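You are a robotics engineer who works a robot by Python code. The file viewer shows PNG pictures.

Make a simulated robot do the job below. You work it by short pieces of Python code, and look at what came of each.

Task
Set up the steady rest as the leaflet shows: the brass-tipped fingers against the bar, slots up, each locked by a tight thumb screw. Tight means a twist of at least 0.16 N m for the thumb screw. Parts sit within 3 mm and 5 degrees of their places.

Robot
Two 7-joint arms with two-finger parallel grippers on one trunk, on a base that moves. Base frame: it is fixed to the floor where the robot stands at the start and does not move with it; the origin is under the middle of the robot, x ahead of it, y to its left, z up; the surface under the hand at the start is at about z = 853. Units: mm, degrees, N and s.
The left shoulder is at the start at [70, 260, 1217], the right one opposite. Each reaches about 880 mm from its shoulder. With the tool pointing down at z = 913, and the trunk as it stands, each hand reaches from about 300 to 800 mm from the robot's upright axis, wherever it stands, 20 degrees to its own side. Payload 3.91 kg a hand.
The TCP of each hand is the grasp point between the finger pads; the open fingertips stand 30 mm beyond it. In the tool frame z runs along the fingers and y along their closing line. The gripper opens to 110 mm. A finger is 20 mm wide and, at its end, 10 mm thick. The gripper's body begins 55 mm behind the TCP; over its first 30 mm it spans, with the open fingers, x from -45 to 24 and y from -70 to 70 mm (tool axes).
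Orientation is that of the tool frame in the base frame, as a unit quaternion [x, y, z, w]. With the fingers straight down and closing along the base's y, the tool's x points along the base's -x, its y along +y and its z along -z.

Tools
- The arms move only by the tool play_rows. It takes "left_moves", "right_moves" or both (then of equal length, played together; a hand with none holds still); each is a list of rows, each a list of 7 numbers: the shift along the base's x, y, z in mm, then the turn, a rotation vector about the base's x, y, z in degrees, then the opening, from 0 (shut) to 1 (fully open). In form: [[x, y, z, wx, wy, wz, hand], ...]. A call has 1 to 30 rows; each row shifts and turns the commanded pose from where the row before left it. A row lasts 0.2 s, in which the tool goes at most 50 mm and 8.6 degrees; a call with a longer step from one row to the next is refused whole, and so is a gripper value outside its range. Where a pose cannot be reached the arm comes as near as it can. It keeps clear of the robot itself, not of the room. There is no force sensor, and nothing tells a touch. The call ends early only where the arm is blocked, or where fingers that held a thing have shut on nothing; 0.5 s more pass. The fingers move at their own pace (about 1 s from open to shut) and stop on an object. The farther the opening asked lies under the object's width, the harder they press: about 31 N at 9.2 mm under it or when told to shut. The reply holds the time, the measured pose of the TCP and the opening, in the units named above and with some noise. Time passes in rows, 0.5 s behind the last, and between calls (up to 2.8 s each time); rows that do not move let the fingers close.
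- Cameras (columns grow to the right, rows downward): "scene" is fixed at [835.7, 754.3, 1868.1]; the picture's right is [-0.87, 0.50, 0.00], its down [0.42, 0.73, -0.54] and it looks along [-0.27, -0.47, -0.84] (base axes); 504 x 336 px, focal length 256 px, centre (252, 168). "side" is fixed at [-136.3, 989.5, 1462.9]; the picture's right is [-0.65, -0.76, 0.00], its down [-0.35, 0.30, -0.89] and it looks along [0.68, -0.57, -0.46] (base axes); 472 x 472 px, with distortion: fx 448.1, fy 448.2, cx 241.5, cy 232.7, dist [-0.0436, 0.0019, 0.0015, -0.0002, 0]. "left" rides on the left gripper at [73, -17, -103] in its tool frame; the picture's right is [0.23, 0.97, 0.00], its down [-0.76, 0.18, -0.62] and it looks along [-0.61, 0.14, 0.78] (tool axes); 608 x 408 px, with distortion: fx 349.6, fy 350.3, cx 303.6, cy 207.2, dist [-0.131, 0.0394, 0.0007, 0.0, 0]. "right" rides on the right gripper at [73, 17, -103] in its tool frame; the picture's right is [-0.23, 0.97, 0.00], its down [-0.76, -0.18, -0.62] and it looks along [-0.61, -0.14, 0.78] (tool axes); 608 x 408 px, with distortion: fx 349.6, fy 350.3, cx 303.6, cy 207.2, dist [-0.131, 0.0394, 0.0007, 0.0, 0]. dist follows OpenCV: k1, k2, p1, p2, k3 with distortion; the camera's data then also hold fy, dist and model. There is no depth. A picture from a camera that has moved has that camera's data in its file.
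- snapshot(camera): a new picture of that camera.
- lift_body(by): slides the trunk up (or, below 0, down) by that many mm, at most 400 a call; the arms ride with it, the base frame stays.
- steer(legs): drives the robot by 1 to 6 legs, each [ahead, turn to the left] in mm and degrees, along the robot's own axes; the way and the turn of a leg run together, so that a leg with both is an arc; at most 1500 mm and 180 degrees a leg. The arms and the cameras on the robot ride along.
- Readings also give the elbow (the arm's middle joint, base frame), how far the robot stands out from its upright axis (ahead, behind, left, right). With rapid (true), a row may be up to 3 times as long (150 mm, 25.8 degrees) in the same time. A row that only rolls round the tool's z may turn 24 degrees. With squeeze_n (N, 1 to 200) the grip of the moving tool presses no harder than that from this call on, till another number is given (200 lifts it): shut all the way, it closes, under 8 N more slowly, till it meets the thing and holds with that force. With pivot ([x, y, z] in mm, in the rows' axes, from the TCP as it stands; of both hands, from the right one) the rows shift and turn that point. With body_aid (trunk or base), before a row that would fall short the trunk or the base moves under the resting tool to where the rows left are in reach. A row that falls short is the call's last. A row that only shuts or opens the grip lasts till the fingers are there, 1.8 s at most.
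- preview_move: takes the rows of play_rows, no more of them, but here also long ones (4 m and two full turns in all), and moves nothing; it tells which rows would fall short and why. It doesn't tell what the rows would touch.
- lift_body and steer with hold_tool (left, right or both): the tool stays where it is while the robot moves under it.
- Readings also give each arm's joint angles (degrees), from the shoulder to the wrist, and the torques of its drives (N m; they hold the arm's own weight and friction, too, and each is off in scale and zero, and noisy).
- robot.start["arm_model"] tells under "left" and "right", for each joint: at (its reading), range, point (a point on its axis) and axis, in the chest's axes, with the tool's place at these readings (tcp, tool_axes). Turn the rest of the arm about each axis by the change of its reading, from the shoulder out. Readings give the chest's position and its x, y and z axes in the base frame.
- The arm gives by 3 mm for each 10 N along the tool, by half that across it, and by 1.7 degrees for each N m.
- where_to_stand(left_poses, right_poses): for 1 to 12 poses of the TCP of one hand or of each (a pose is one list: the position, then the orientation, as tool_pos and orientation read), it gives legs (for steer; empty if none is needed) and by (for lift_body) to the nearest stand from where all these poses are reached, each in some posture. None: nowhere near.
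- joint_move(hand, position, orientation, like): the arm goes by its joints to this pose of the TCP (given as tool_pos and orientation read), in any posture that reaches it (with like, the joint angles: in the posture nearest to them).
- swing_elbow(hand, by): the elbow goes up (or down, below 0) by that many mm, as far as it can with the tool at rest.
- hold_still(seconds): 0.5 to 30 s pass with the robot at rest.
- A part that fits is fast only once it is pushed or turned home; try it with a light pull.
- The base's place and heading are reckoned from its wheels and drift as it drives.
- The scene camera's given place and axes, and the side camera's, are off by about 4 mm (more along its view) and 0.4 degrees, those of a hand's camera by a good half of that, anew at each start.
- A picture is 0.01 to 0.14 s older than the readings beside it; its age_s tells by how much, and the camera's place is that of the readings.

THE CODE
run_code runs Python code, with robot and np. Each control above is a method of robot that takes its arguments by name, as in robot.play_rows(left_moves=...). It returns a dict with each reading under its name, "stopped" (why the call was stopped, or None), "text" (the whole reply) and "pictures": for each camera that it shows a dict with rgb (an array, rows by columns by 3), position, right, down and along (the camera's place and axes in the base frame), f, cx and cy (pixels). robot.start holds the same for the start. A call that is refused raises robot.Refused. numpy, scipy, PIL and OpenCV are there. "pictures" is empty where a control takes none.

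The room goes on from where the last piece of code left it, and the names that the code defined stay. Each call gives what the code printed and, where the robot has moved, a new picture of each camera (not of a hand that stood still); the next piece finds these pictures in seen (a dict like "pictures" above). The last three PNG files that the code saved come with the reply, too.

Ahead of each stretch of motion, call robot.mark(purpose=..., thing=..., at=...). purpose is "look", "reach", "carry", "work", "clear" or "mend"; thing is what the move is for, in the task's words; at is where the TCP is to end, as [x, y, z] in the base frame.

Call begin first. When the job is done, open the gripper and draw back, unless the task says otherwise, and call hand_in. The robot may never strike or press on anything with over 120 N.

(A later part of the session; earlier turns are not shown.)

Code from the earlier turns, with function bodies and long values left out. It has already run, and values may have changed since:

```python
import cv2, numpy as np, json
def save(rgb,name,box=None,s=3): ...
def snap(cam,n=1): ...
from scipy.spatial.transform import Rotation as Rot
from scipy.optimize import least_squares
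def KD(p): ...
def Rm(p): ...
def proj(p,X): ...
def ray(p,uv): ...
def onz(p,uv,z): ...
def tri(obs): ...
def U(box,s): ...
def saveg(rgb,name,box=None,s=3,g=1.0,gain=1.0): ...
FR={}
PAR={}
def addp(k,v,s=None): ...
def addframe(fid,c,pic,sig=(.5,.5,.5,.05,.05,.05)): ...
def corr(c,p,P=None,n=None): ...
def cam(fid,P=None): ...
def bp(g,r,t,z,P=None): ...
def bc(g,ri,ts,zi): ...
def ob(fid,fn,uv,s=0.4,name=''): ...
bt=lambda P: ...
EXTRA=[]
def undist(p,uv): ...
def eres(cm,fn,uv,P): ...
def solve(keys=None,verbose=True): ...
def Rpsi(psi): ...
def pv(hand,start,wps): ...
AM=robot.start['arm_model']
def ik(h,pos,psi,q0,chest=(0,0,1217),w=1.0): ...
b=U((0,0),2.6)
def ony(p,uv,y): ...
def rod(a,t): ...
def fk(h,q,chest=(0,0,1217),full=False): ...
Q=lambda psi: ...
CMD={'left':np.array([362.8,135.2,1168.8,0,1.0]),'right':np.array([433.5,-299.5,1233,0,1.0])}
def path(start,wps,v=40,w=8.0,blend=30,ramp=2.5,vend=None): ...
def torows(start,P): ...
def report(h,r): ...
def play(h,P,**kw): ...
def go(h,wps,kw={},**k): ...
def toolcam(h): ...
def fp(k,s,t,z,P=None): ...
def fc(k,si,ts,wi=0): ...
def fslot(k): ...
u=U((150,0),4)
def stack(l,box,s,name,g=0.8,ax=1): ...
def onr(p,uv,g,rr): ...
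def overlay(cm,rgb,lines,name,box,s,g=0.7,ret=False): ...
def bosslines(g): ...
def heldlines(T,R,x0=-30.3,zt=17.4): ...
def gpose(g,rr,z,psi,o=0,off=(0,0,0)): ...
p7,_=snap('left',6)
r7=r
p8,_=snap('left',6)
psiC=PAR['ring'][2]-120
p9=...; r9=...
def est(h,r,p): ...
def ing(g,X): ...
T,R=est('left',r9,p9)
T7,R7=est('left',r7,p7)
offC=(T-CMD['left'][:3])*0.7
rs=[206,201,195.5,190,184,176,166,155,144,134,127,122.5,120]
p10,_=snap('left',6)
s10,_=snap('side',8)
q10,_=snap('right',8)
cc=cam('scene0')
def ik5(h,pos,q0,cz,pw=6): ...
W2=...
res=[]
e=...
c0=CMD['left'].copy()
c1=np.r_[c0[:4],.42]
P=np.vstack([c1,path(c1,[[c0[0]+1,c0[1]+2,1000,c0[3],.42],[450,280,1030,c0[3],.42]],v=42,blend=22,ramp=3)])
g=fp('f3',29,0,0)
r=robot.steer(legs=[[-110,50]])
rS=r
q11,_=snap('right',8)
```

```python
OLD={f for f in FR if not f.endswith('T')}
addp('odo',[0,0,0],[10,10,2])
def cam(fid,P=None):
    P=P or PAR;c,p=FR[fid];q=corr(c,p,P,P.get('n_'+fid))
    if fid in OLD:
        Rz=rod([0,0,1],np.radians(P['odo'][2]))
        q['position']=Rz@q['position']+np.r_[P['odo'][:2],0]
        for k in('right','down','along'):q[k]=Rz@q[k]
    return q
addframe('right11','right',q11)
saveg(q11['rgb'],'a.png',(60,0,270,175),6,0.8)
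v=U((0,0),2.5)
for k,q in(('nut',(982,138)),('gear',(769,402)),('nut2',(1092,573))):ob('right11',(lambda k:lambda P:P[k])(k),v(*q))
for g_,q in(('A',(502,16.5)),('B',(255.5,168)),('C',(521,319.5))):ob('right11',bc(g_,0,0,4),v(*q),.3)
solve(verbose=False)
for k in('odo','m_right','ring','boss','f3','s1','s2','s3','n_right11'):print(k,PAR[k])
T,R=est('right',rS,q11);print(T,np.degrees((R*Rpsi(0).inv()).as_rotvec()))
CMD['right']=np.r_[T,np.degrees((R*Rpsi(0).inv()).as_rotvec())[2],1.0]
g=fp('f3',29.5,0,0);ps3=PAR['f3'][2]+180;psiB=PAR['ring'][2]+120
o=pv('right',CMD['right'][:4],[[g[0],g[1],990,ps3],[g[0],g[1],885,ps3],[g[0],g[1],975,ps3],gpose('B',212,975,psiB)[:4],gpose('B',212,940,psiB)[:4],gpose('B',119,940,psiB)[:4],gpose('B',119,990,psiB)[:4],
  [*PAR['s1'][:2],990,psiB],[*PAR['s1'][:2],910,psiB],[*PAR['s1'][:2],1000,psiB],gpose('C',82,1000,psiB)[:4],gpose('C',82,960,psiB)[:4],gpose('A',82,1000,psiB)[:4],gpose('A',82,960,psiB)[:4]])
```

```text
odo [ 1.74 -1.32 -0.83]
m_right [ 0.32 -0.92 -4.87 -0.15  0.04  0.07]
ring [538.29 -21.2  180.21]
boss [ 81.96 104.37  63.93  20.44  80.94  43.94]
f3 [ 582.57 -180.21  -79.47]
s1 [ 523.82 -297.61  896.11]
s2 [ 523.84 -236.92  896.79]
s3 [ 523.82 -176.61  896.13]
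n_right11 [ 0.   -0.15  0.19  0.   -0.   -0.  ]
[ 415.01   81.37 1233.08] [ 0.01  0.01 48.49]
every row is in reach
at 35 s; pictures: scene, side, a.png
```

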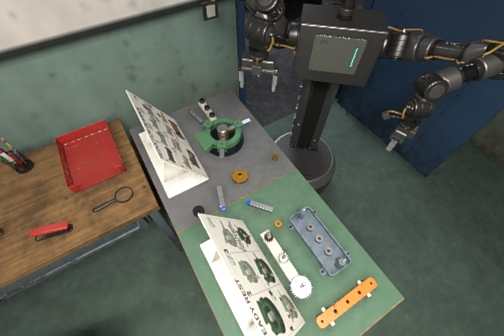

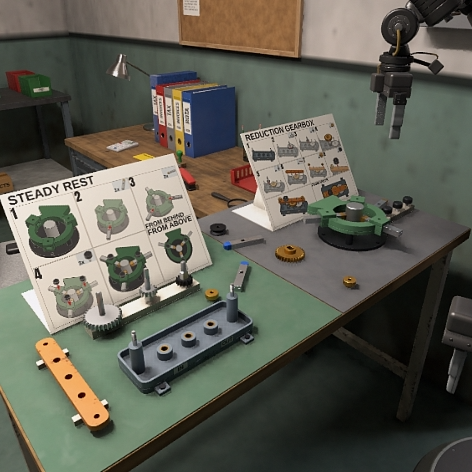

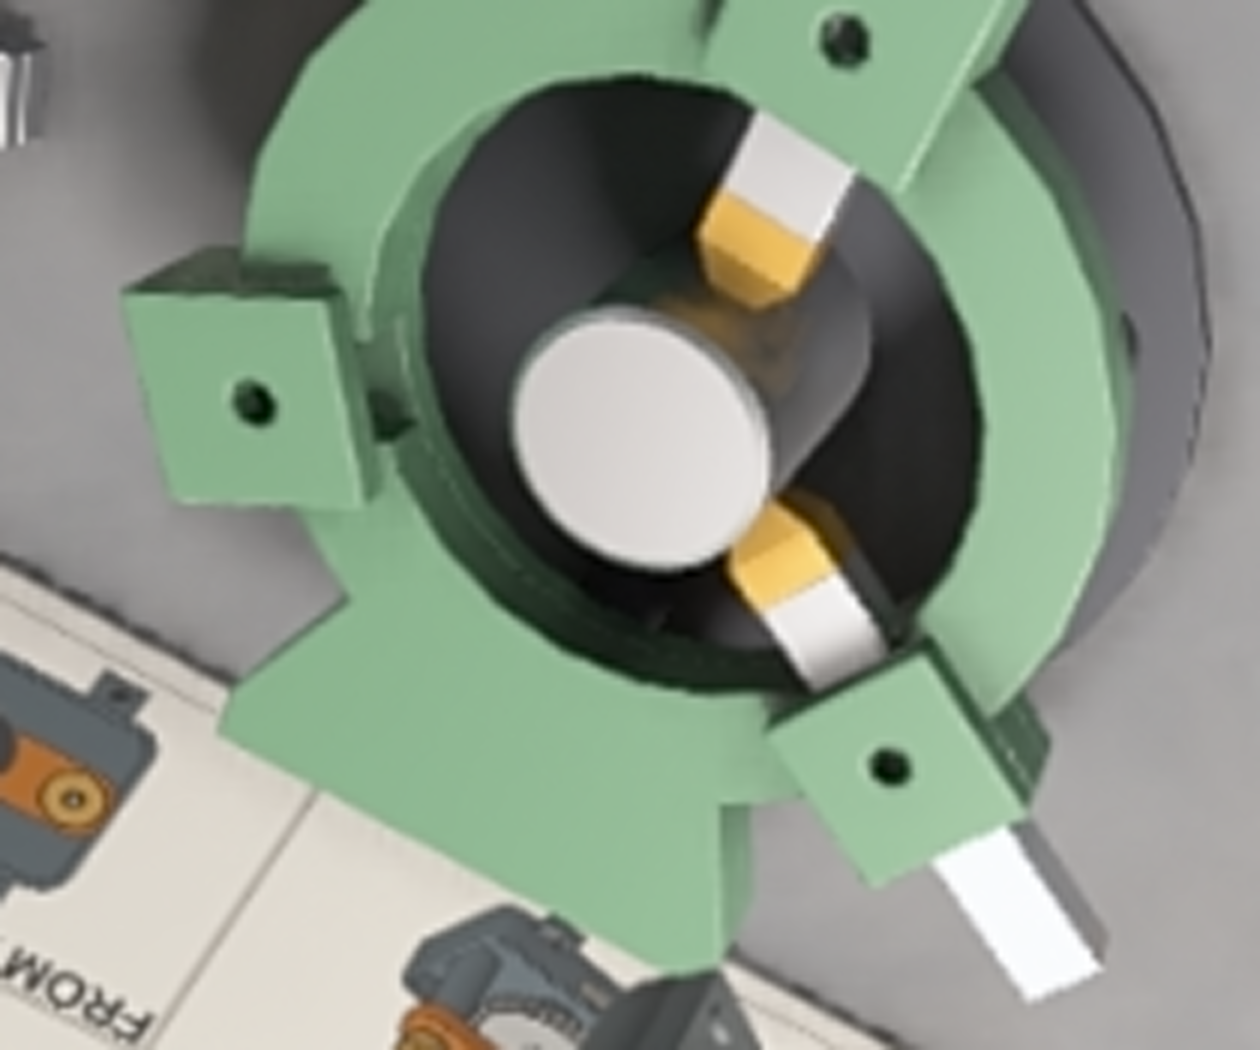

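```python
v=U((60,0),6)
for fn,q in((bc('B',1,-1,4),(122,293)),(bc('B',2,-1,4),(323,299)),(bc('B',2,1,4),(363,510)),(bc('B',1,1,4),(175,503)),(bc('C',2,1,4),(919,654)),(bc('C',1,1,4),(1028,814)),(bc('C',1,-1,4),(874,889)),(bc('C',2,-1,4),(769,738)),(bc('A',2,-1,4),(899,195))):ob('right11',fn,v(*q))
robot.mark(purpose='reach',thing='third brass-tipped finger',at=[float(g[0]),float(g[1]),885])
r=go('right',[[g[0],g[1],985,ps3,.45],[g[0],g[1],955,ps3,.42]],v=42,blend=30,ramp=3);r12=r
print(r['text'])
q12,_=snap('right',8)
saveg(q12['rgb'],'a.png',(150,0,500,290),4,0.7)
saveg(q12['rgb'],'b.png',(330,0,560,200),6,0.6)
```

```text
right t 37.8 stop None cmd [ 587.96 -209.22  955.    100.53    0.42] err [ 0.74  1.12 -0.7 ] [-0.07 -0.09  0.02] open 46.9
  q [-6.4, 105.4, -13.4, 105.8, -66.8, 9.3, 54.7] tau [6.72, 14.94, 5.61, -0.62, -0.06, -0.1, 0.11] elbow [443.6, -376.8, 1306.0]
clock: 37.8
left_tool_pos: [-9.1, 478.2, 1029.8]
left_orientation: [0.817, -0.576, 0.001, 0.0]
left_opening: 45.8
left_joint angles: [121.2, 40.1, -119.2, 123.4, -70.3, 15.1, -129.1]
left_joint torques: [17.91, -3.06, 6.28, -2.83, 0.09, 0.1, -0.08]
left_elbow: [-232.7, 529.1, 1365.1]
right_tool_pos: [588.7, -208.1, 954.3]
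right_orientation: [0.769, -0.639, 0.001, 0.0]
right_opening: 46.9
right_joint angles: [-6.4, 105.4, -13.4, 105.8, -66.8, 9.3, 54.7]
right_joint torques: [6.72, 14.94, 5.61, -0.62, -0.06, -0.1, 0.11]
right_elbow: [443.6, -376.8, 1306.0]
right joints allow a turn about the tool's z of: [120.0, -240.0]
trunk travel left (down, up): [-727.0, 213.0]
robot x, y, heading: [-97.4, -47.1, 48.3]
stands out: [509.0, 284.0, 561.0, 696.0]
chest position: [-95.8, -44.0, 1216.7]
chest axes: [[0.6628, 0.7488, -0.0001], [-0.7488, 0.6628, 0.0001], [0.0001, 0.0, 1.0]]
at 38 s; pictures: scene, right, side, a.png, b.png
```

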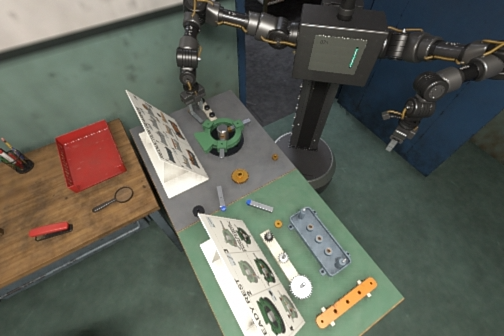

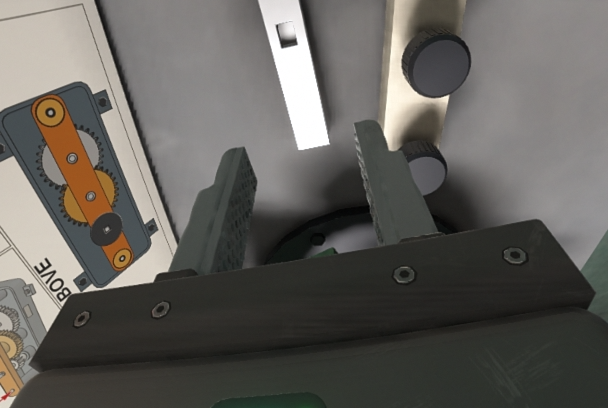

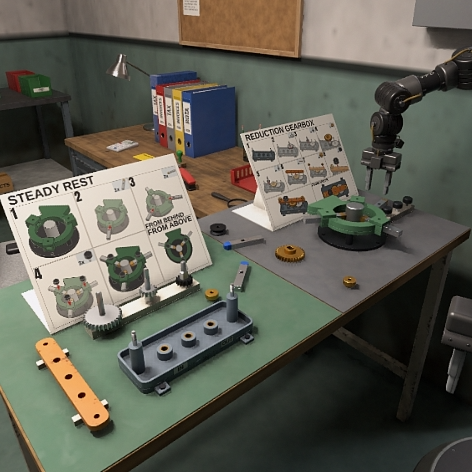

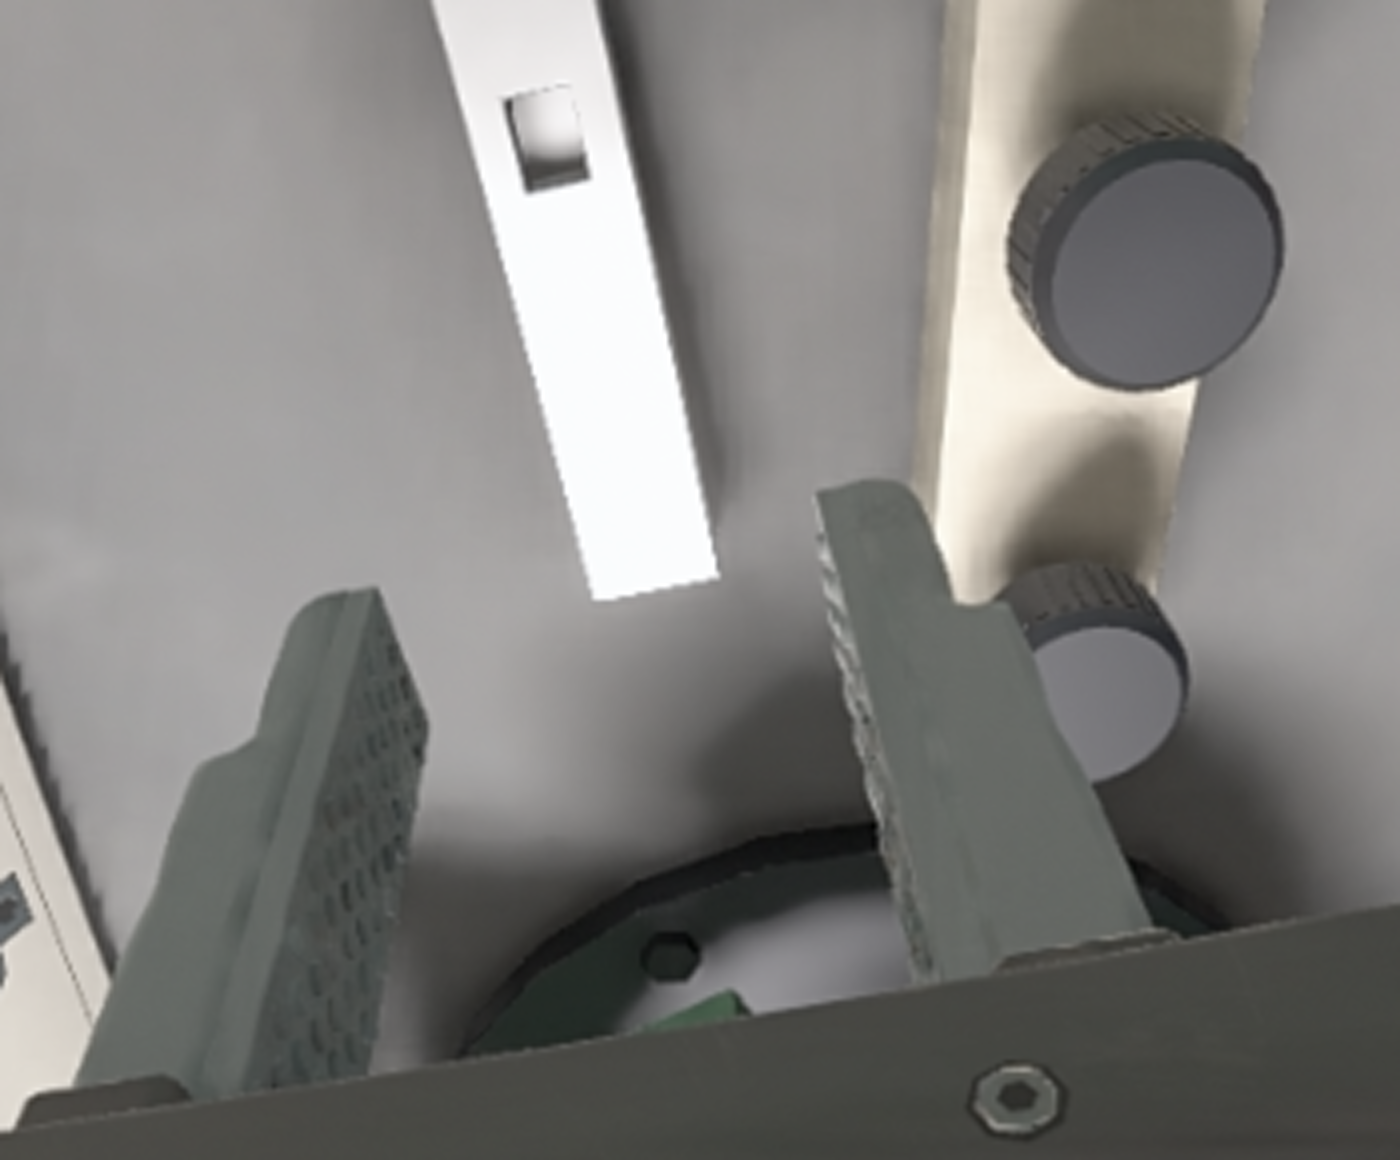

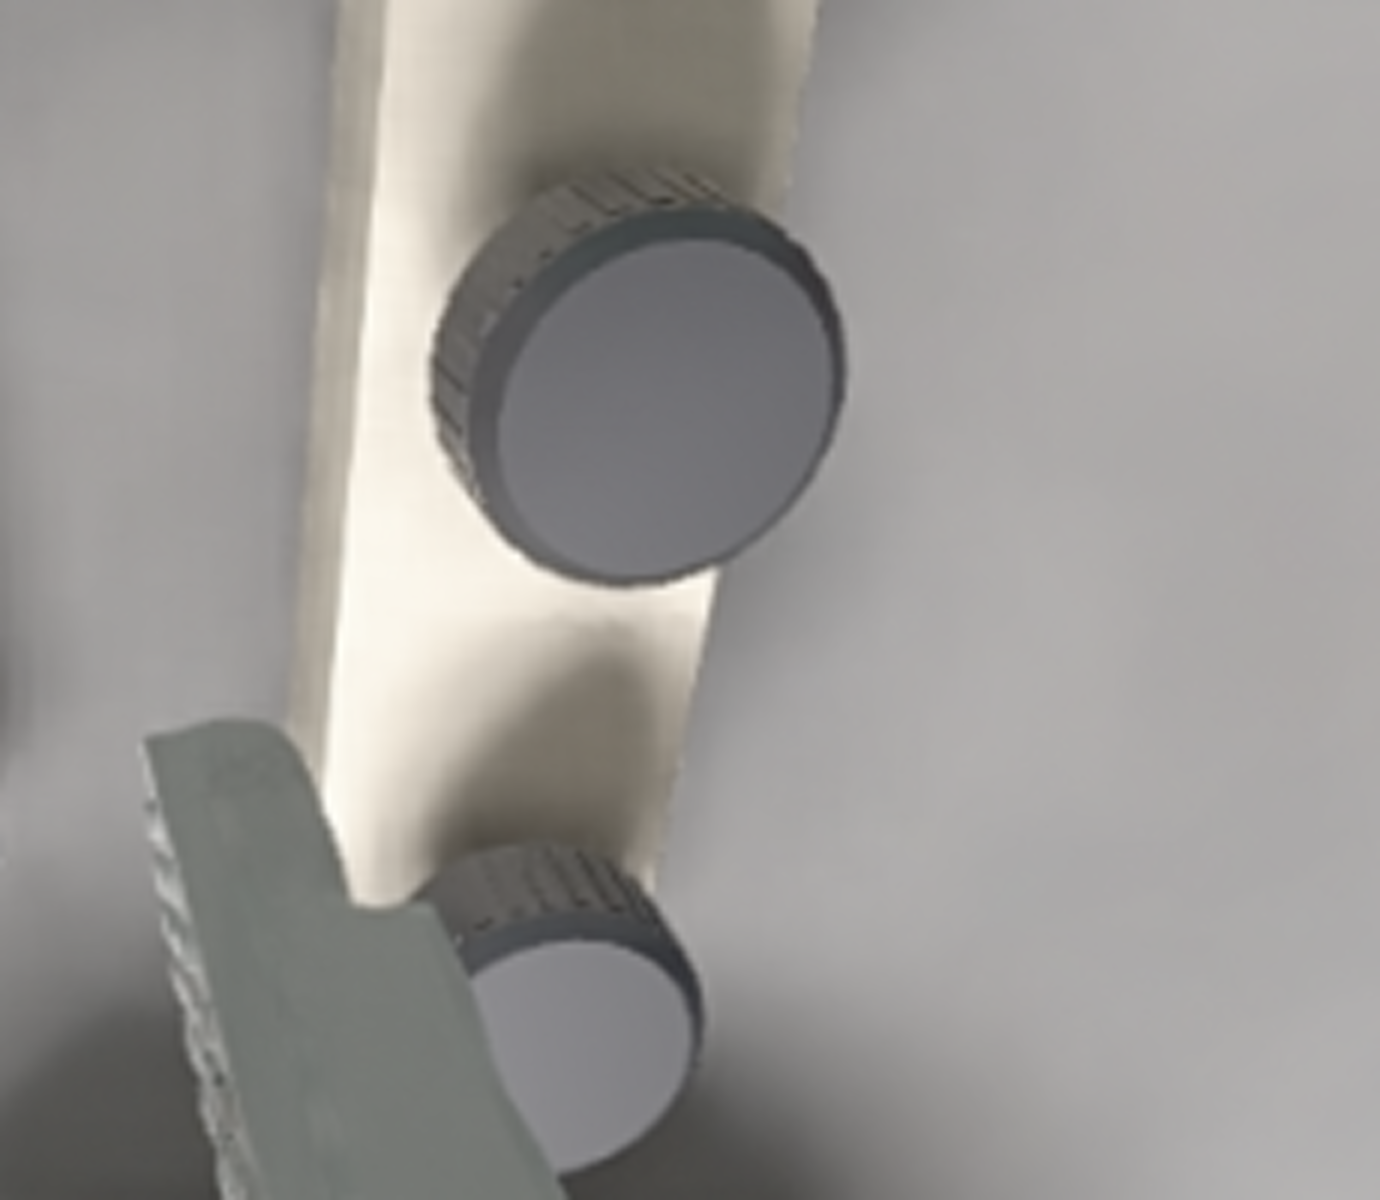

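```python
addframe('right12','right',q12)
for fn,q in((fc('f3',None,1),(593,603)),(fc('f3',None,-1),(719,576)),(fc('f3',2,1,4),(526,194)),(fc('f3',2,-1,4),(592,179)),(fc('f3',3,1,4),(502,98)),(fc('f3',3,-1,4),(571,84))): ob('right12',fn,u(*q))
ob('rightT',lambda P:np.array([P['tipc'][0],-46.5/2-P['tipc'][2],P['tipc'][1]]),u(376,586),.8)
ob('rightT',lambda P:np.array([P['tipc'][0],46.5/2+P['tipc'][2],P['tipc'][1]]),u(815,493),.8)
ob('rightT',lambda P:np.array([-P['tipc'][0],-46.5/2-P['tipc'][2],P['tipc'][1]]),u(431,722),1.2)
CIR=[]
def circ(fid,k,uvs,sig=.3):
    def f(P):
        cm=cam(fid,P);x=undist(cm,uvs);d=np.c_[x,np.ones(len(x))]@Rm(cm);X=cm['position']+d*((P[k][2]-cm['position'][2])/d[:,2])[:,None]
        return (np.linalg.norm(X[:,:2]-P[k][:2],axis=1)-P['kr'][0])/sig
    EXTRA.append(f)
addp('kr',13,2)
v=U((330,0),6)
circ('right12','s2',[v(*q) for q in((497,430),(690,238),(831,375),(625,577),(560,290),(770,510))])
circ('right12','s3',[v(*q) for q in((475,973),(580,938),(692,1045),(660,968),(650,1122))])
EXTRA.append(lambda P:np.array([P['s1'][2]-P['s2'][2],P['s3'][2]-P['s2'][2]])/.1)
solve(verbose=False)
for k in('odo','m_right','ring','boss','f3','fd','s1','s2','s3','kr','n_right12'):print(k,PAR[k])
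T,R=est('right',r12,q12);offR=T-CMD['right'][:3];print(offR)
g=fp('f3',30,0,0);ps3=PAR['f3'][2]+180
gx,gy=g[:2]-offR[:2]*.7
robot.mark(purpose='reach',thing='third brass-tipped finger',at=[float(g[0]),float(g[1]),885])
r=go('right',[[gx,gy,915,ps3,.42],[gx,gy,885.1,ps3,.42]],v=22,blend=10,ramp=1.5);r13=r
q13,_=snap('right',8)
saveg(q13['rgb'],'a.png',(150,0,500,290),4,0.7)
```

```text
odo [ 1.95 -1.01 -0.9 ]
m_right [ 0.6  -0.85 -5.01 -0.17 -0.01  0.04]
ring [538.5  -21.61 180.21]
boss [ 81.95 104.34  63.88  20.45  81.42  44.39]
f3 [ 583.46 -180.71  -79.79]
fd [  9.93  14.79  61.97  74.42   4.5  106.9  117.07 128.  ]
s1 [ 523.25 -297.8   898.09]
s2 [ 523.43 -237.08  898.1 ]
s3 [ 523.12 -176.4   898.1 ]
kr [13.22]
n_right12 [-0.02 -0.11  0.5   0.    0.   -0.01]
[ 0.81  0.61 -0.48]
right t 39.3 stop None cmd [ 588.21 -210.66  885.1   100.21    0.42] err [ 1.89 -0.54 -0.4 ] [-0.16 -0.01 -0.23] open 46.9
  q [-22.6, 98.8, -3.4, 101.7, -62.9, 2.8, 52.3] tau [6.64, 13.74, 5.75, 0.07, -0.13, -0.11, 0.1] elbow [457.3, -376.7, 1255.1]
at 39 s; pictures: scene, right, side, a.png
```

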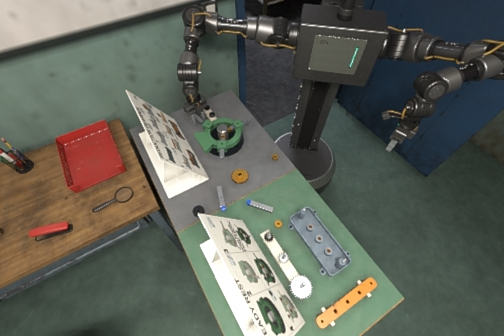

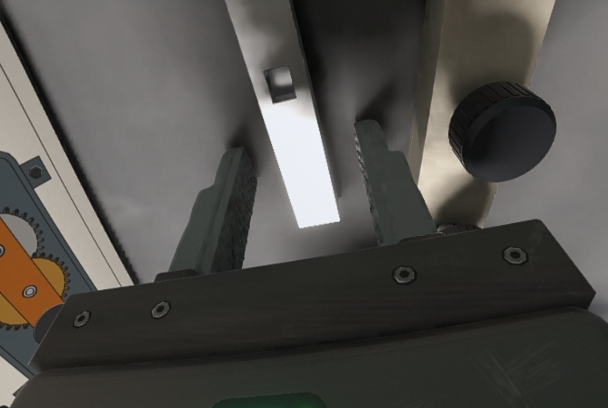

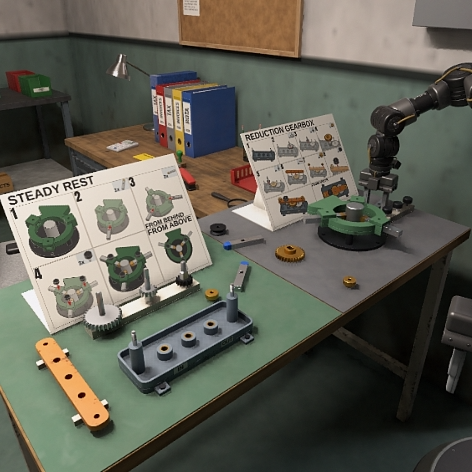

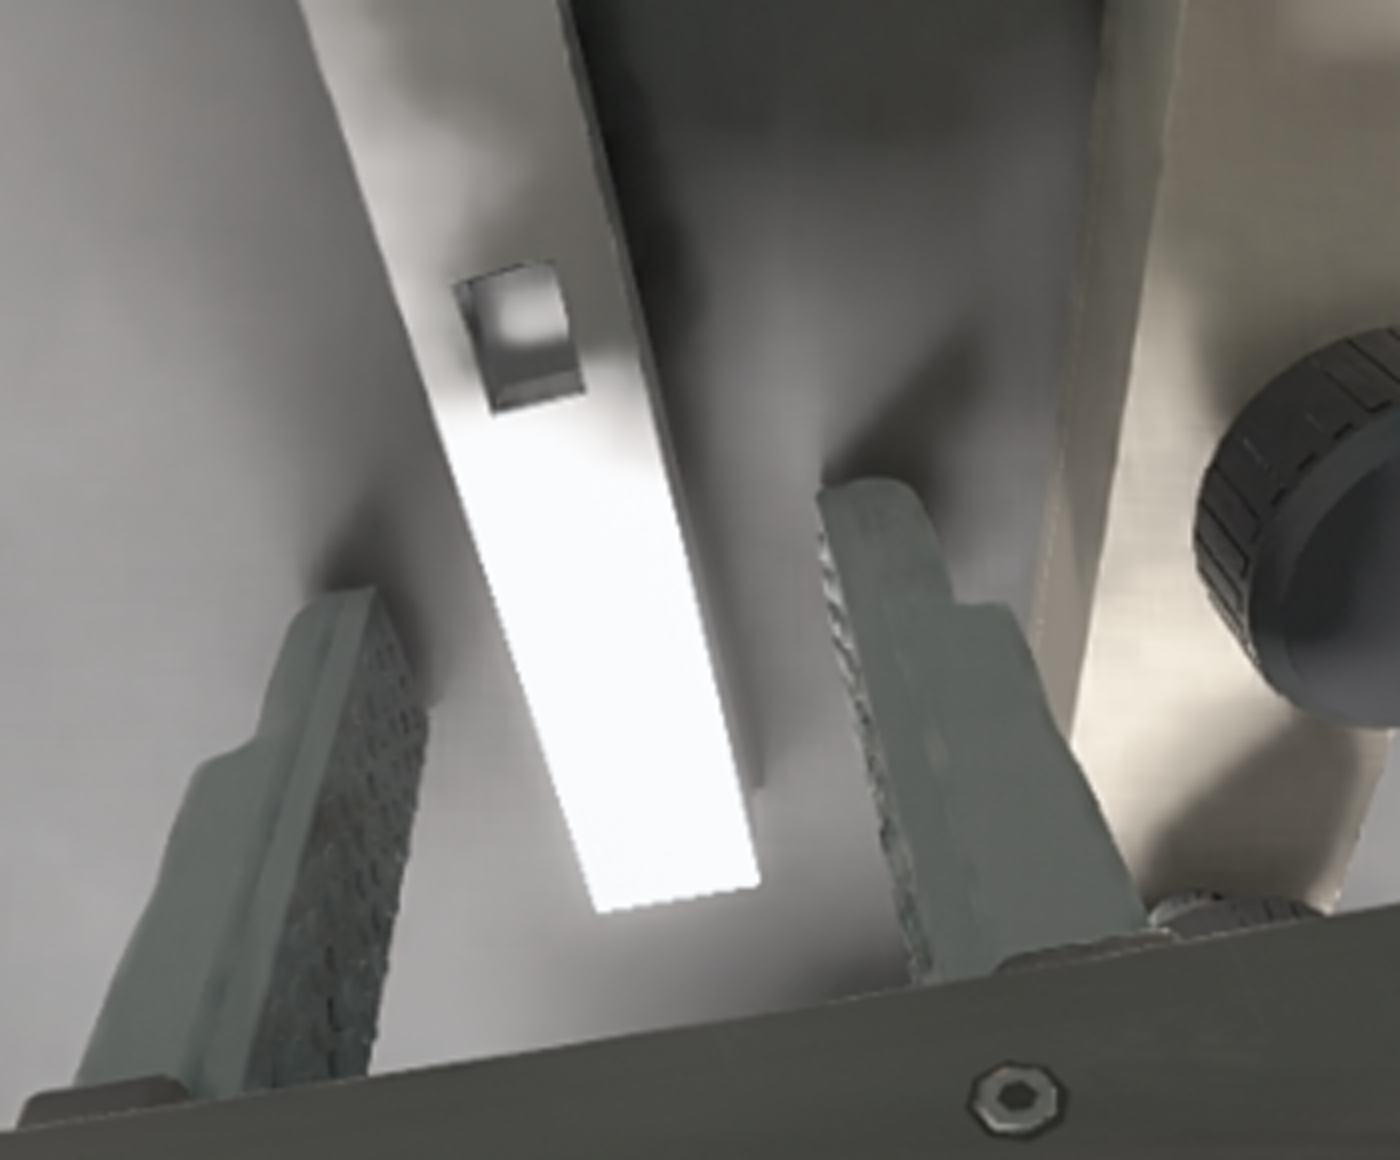

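```python
addframe('right13','right',q13)
for fn,q in((fc('f3',None,1),(597,914)),(fc('f3',None,-1),(761,883)),(fc('f3',2,1,4),(492,416)),(fc('f3',2,-1,4),(587,393)),(fc('f3',3,1,4),(452,284)),(fc('f3',3,-1,4),(554,258))): ob('right13',fn,u(*q))
solve(verbose=False)
for k in('odo','m_right','ring','boss','f3','fd','s2','n_right13'):print(k,PAR[k])
c0=CMD['right'].copy();c1=np.r_[c0[:4],0];psiB=PAR['ring'][2]+120
offB=np.array([.7,.2,-.3])
P=path(c1,[[c0[0],c0[1],902,c0[3],0],[592,-214,946,185,0],gpose('B',224,943,psiB-22,0,offB),gpose('B',209,939.8,psiB,0,offB)],v=25,w=8.55,blend=[10,60,30],ramp=1.6)
tip=P[:,:2]-96*np.c_[np.cos(np.radians(P[:,3])),np.sin(np.radians(P[:,3]))]
print(len(P),tip[:,0].max(),min(ing('B',np.r_[t,0])[0] for t in tip))
r=play('right',[np.r_[c0[:4],.21],c1]);r14=r;q14,_=snap('right',4)
if 17<r['right_opening']<22:
    robot.mark(purpose='carry',thing='third brass-tipped finger',at=[float(x) for x in P[-1][:3]])
    r=play('right',P);r15=r
    q15,_=snap('right',6);s15,_=snap('side',10);c15,_=snap('scene',10)
    saveg(q15['rgb'],'a.png',(150,0,500,290),4,0.7)
    T,R=est('right',r15,q15)
    print('tcp',ing('B',T),'tip',ing('B',T+R.apply([95,0,24.4])),'cmd',ing('B',CMD['right'][:3]))
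    Ls=bosslines('B')+heldlines(T,R)
    overlay(cam('side0'),s15['rgb'],Ls,'b.png',(330,165,410,225),16)
    overlay(cam('scene0'),c15['rgb'],Ls,'c.png',(170,95,225,140),22)
```

```text
odo [ 2.08 -1.21 -0.89]
m_right [ 0.62 -0.85 -4.8  -0.15 -0.01  0.04]
ring [538.62 -21.74 180.21]
boss [ 81.95 104.35  63.88  20.45  81.38  44.36]
f3 [ 583.59 -180.84  -79.79]
fd [  9.93  14.8   61.98  74.49   4.52 106.89 117.07 128.  ]
s2 [ 523.57 -237.21  898.06]
n_right13 [ 0.17 -0.01  0.46  0.    0.    0.  ]
26 691.884379120339 112.82055719761617
right t 40.5 stop None cmd [ 588.21 -210.66  885.1   100.21    0.  ] err [ 2.09 -0.54 -0.7 ] [-0.16 -0.01 -0.23] open 19.7
  q [-22.8, 98.8, -3.2, 101.7, -62.9, 2.8, 52.4] tau [7.01, 14.2, 5.81, -0.23, -0.05, -0.09, 0.06] elbow [458.2, -374.6, 1257.5]
right t 46.0 stop None cmd [ 643.1  -202.55  940.1   300.21    0.  ] err [ 2.9   0.55 -0.6 ] [ 0.11  0.2  -0.22] open 19.7
  q [-33.9, 124.8, -19.7, 94.8, -29.8, 24.3, -137.6] tau [9.99, 12.56, 3.54, -3.29, -0.02, -0.03, 0.07] elbow [475.0, -269.9, 1371.6]
tcp [209.79   1.62 939.85] tip [114.72   1.92 915.74] cmd [208.82  -0.71 940.1 ]
at 46 s; pictures: scene, right, side, a.png, b.png, c.png
```

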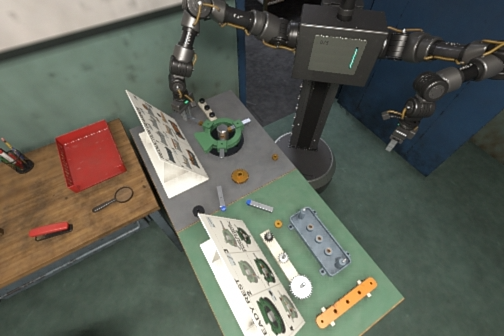

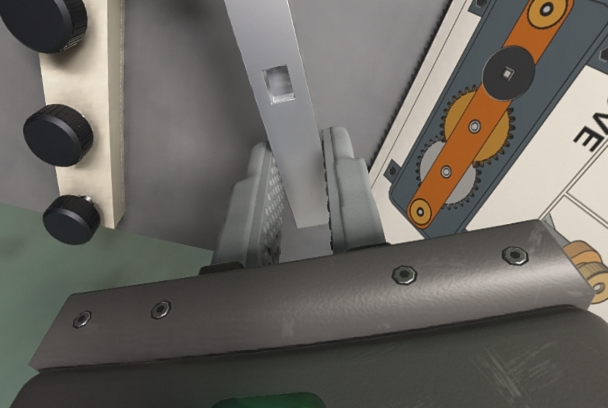

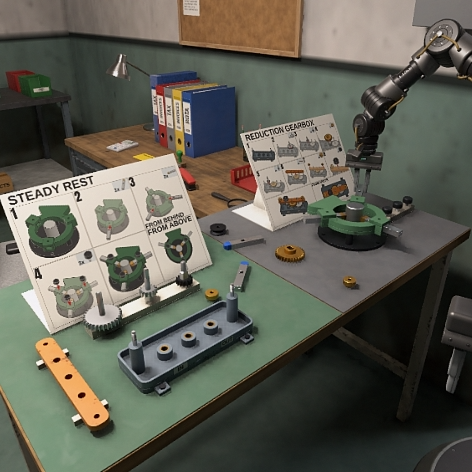

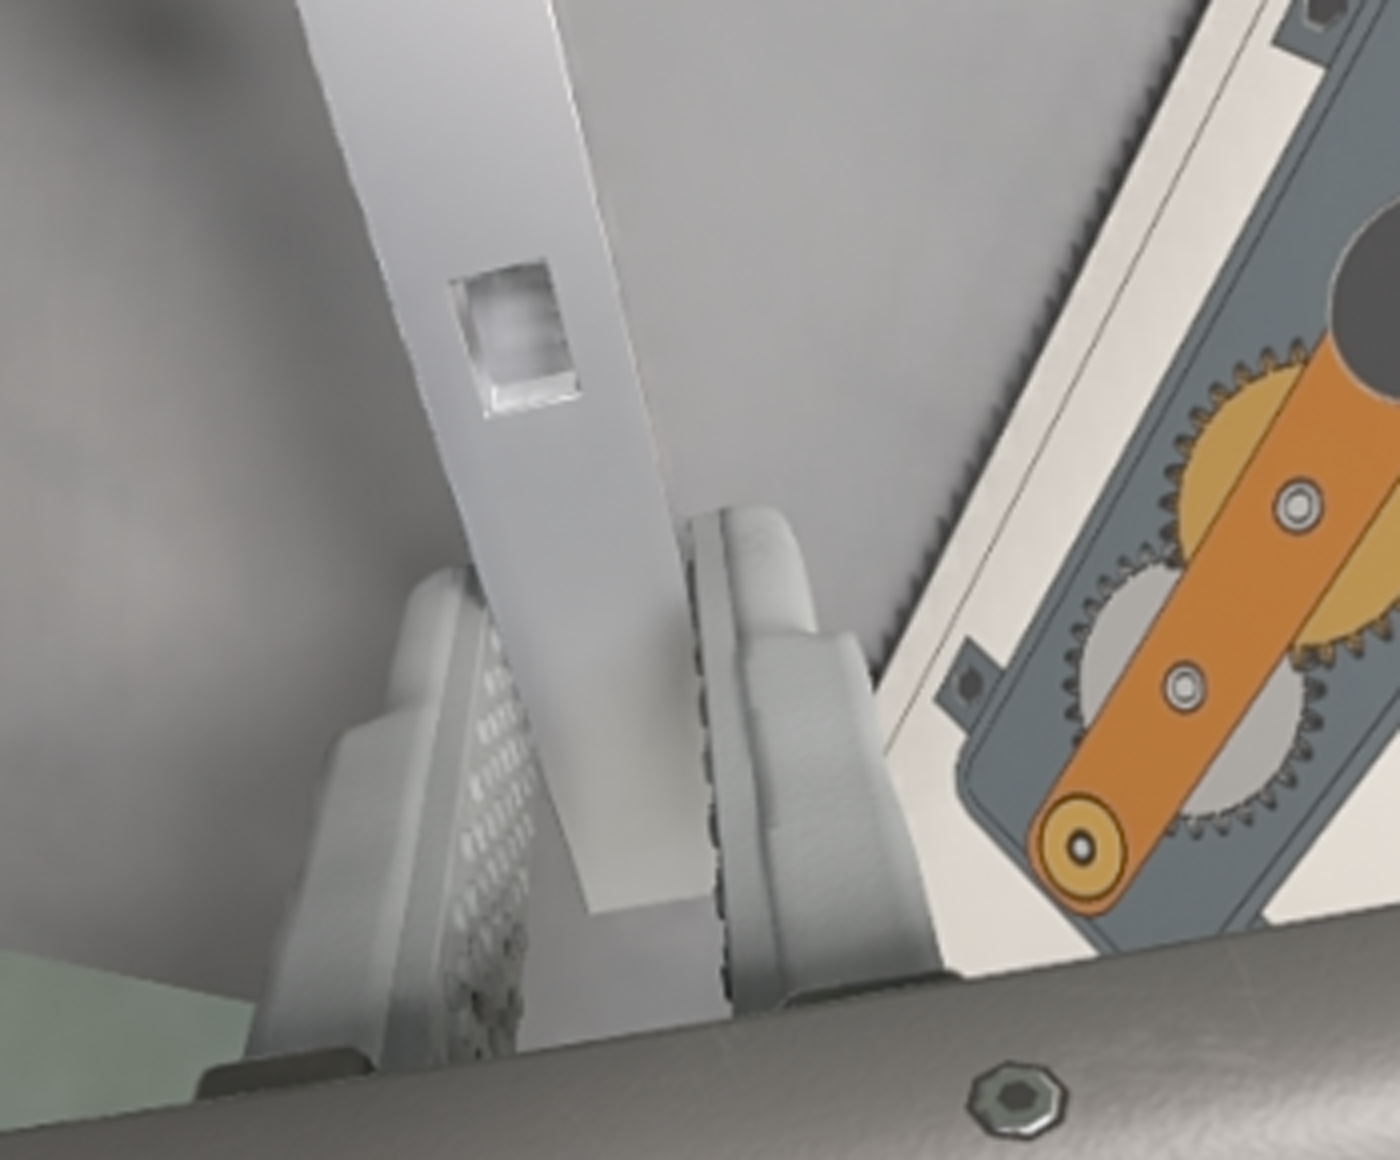

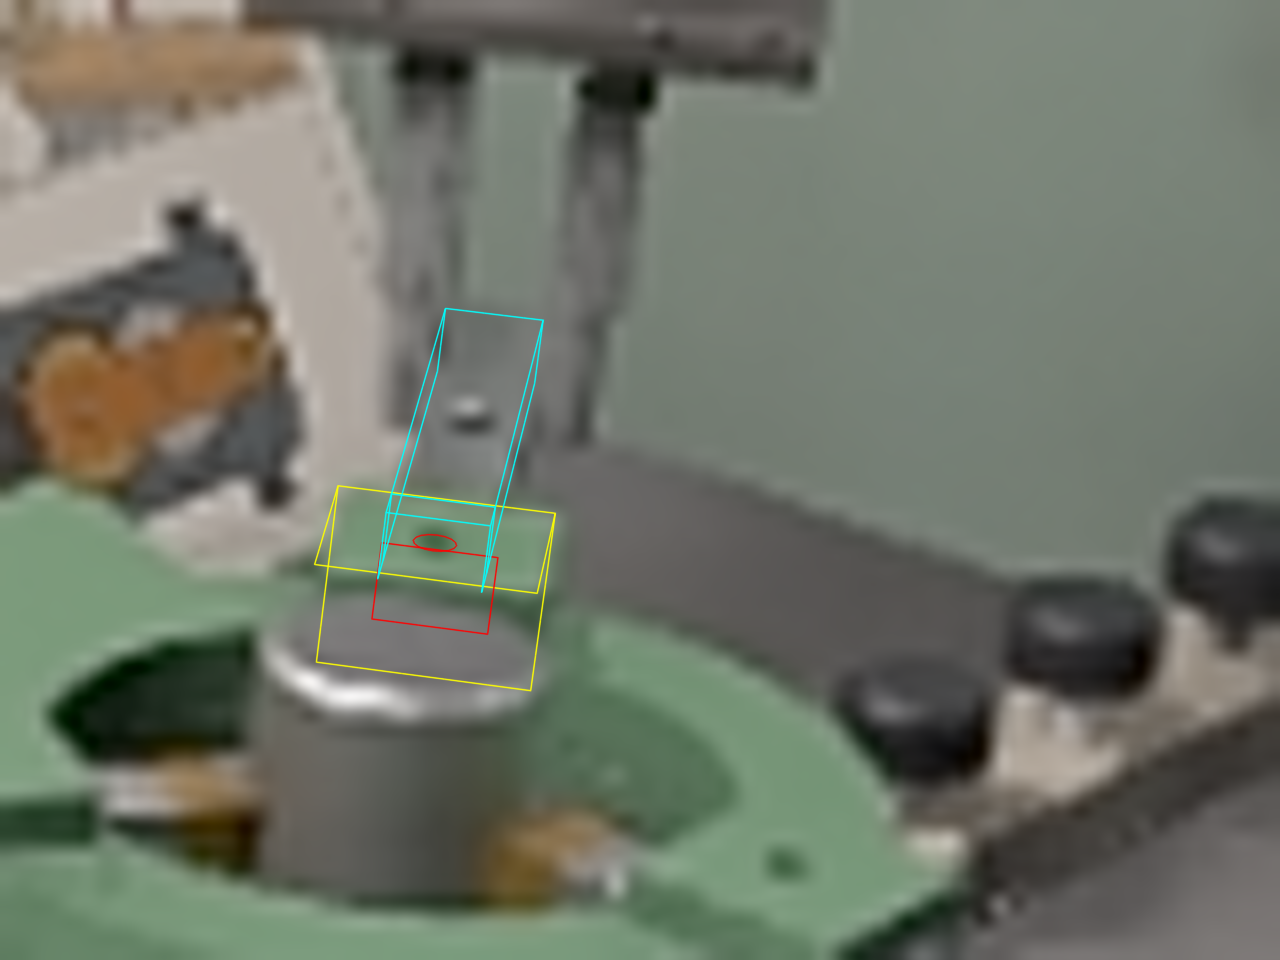

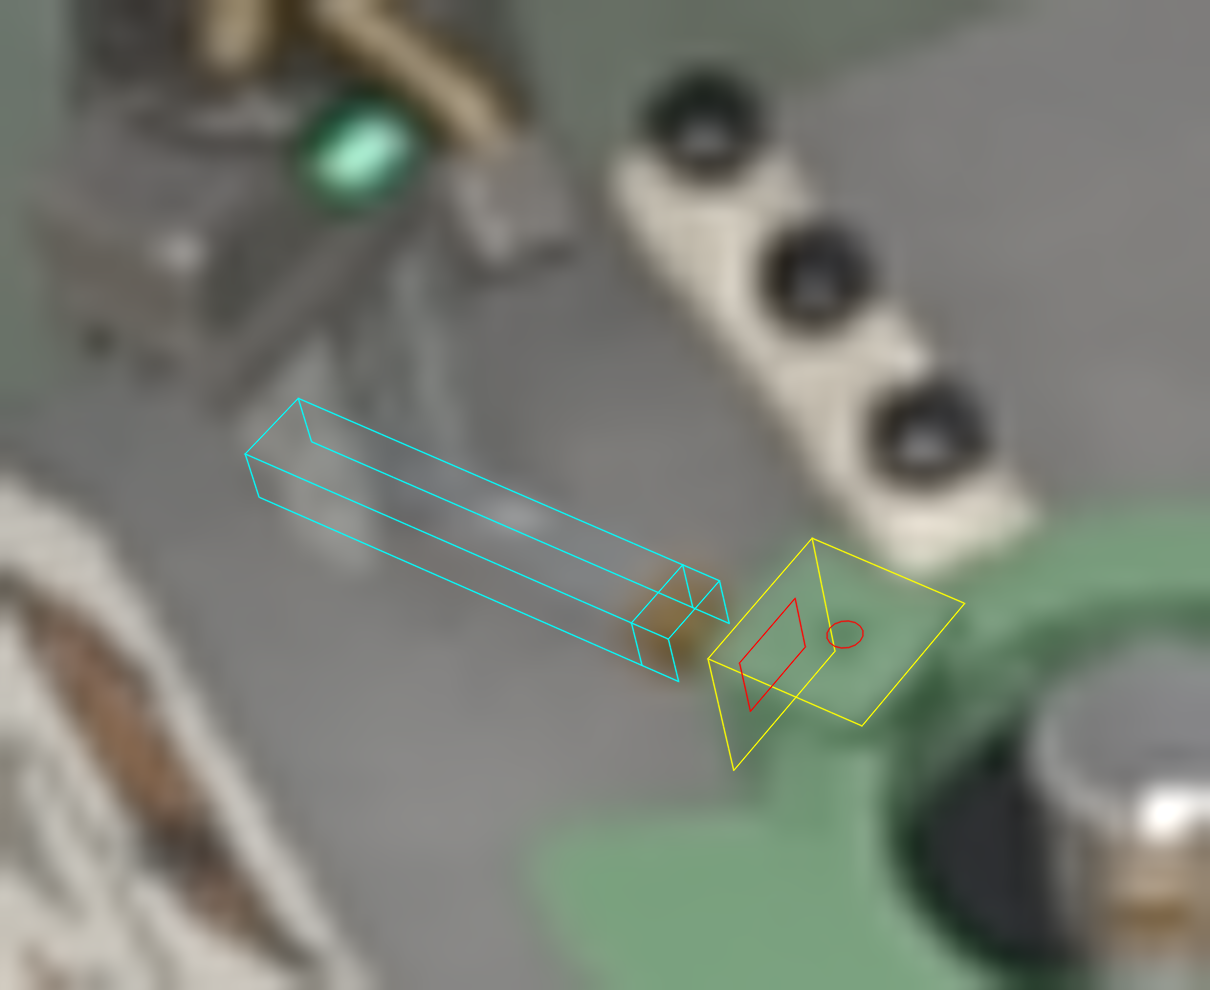

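```python
ct=cam('rightT')
print([onz(ct,u(*q),17.3) for q in((590,914),(486,416),(581,394),(447,282),(548,257),(297,0),(550,0))])
addframe('right15','right',q15)
def kl(k,rr=None,dz=0): return ([PAR[k]+[(rr or PAR['kr'][0])*np.cos(t),(rr or PAR['kr'][0])*np.sin(t),dz] for t in np.linspace(0,6.284,25)],(255,0,0))
overlay(cam('right15'),q15['rgb'],[kl('s1'),kl('s2'),kl('s3')],'a.png',(0,80,140,255),7,0.55)
saveg(q13['rgb'],'b.png',(420,60,580,200),8,0.5)
saveg(s15['rgb'],'c.png',(370,188,425,225),24,0.6)
```

```text
[array([-31.8 , -10.16,  17.3 ]), array([30.48, -4.68, 17.3 ]), array([30.49,  4.41, 17.3 ]), array([43.3 , -4.54, 17.3 ]), array([43.32,  4.65, 17.3 ]), array([68.19, -9.56, 17.3 ]), array([63.21, 10.03, 17.3 ])]
at 46 s; pictures: a.png, b.png, c.png
```

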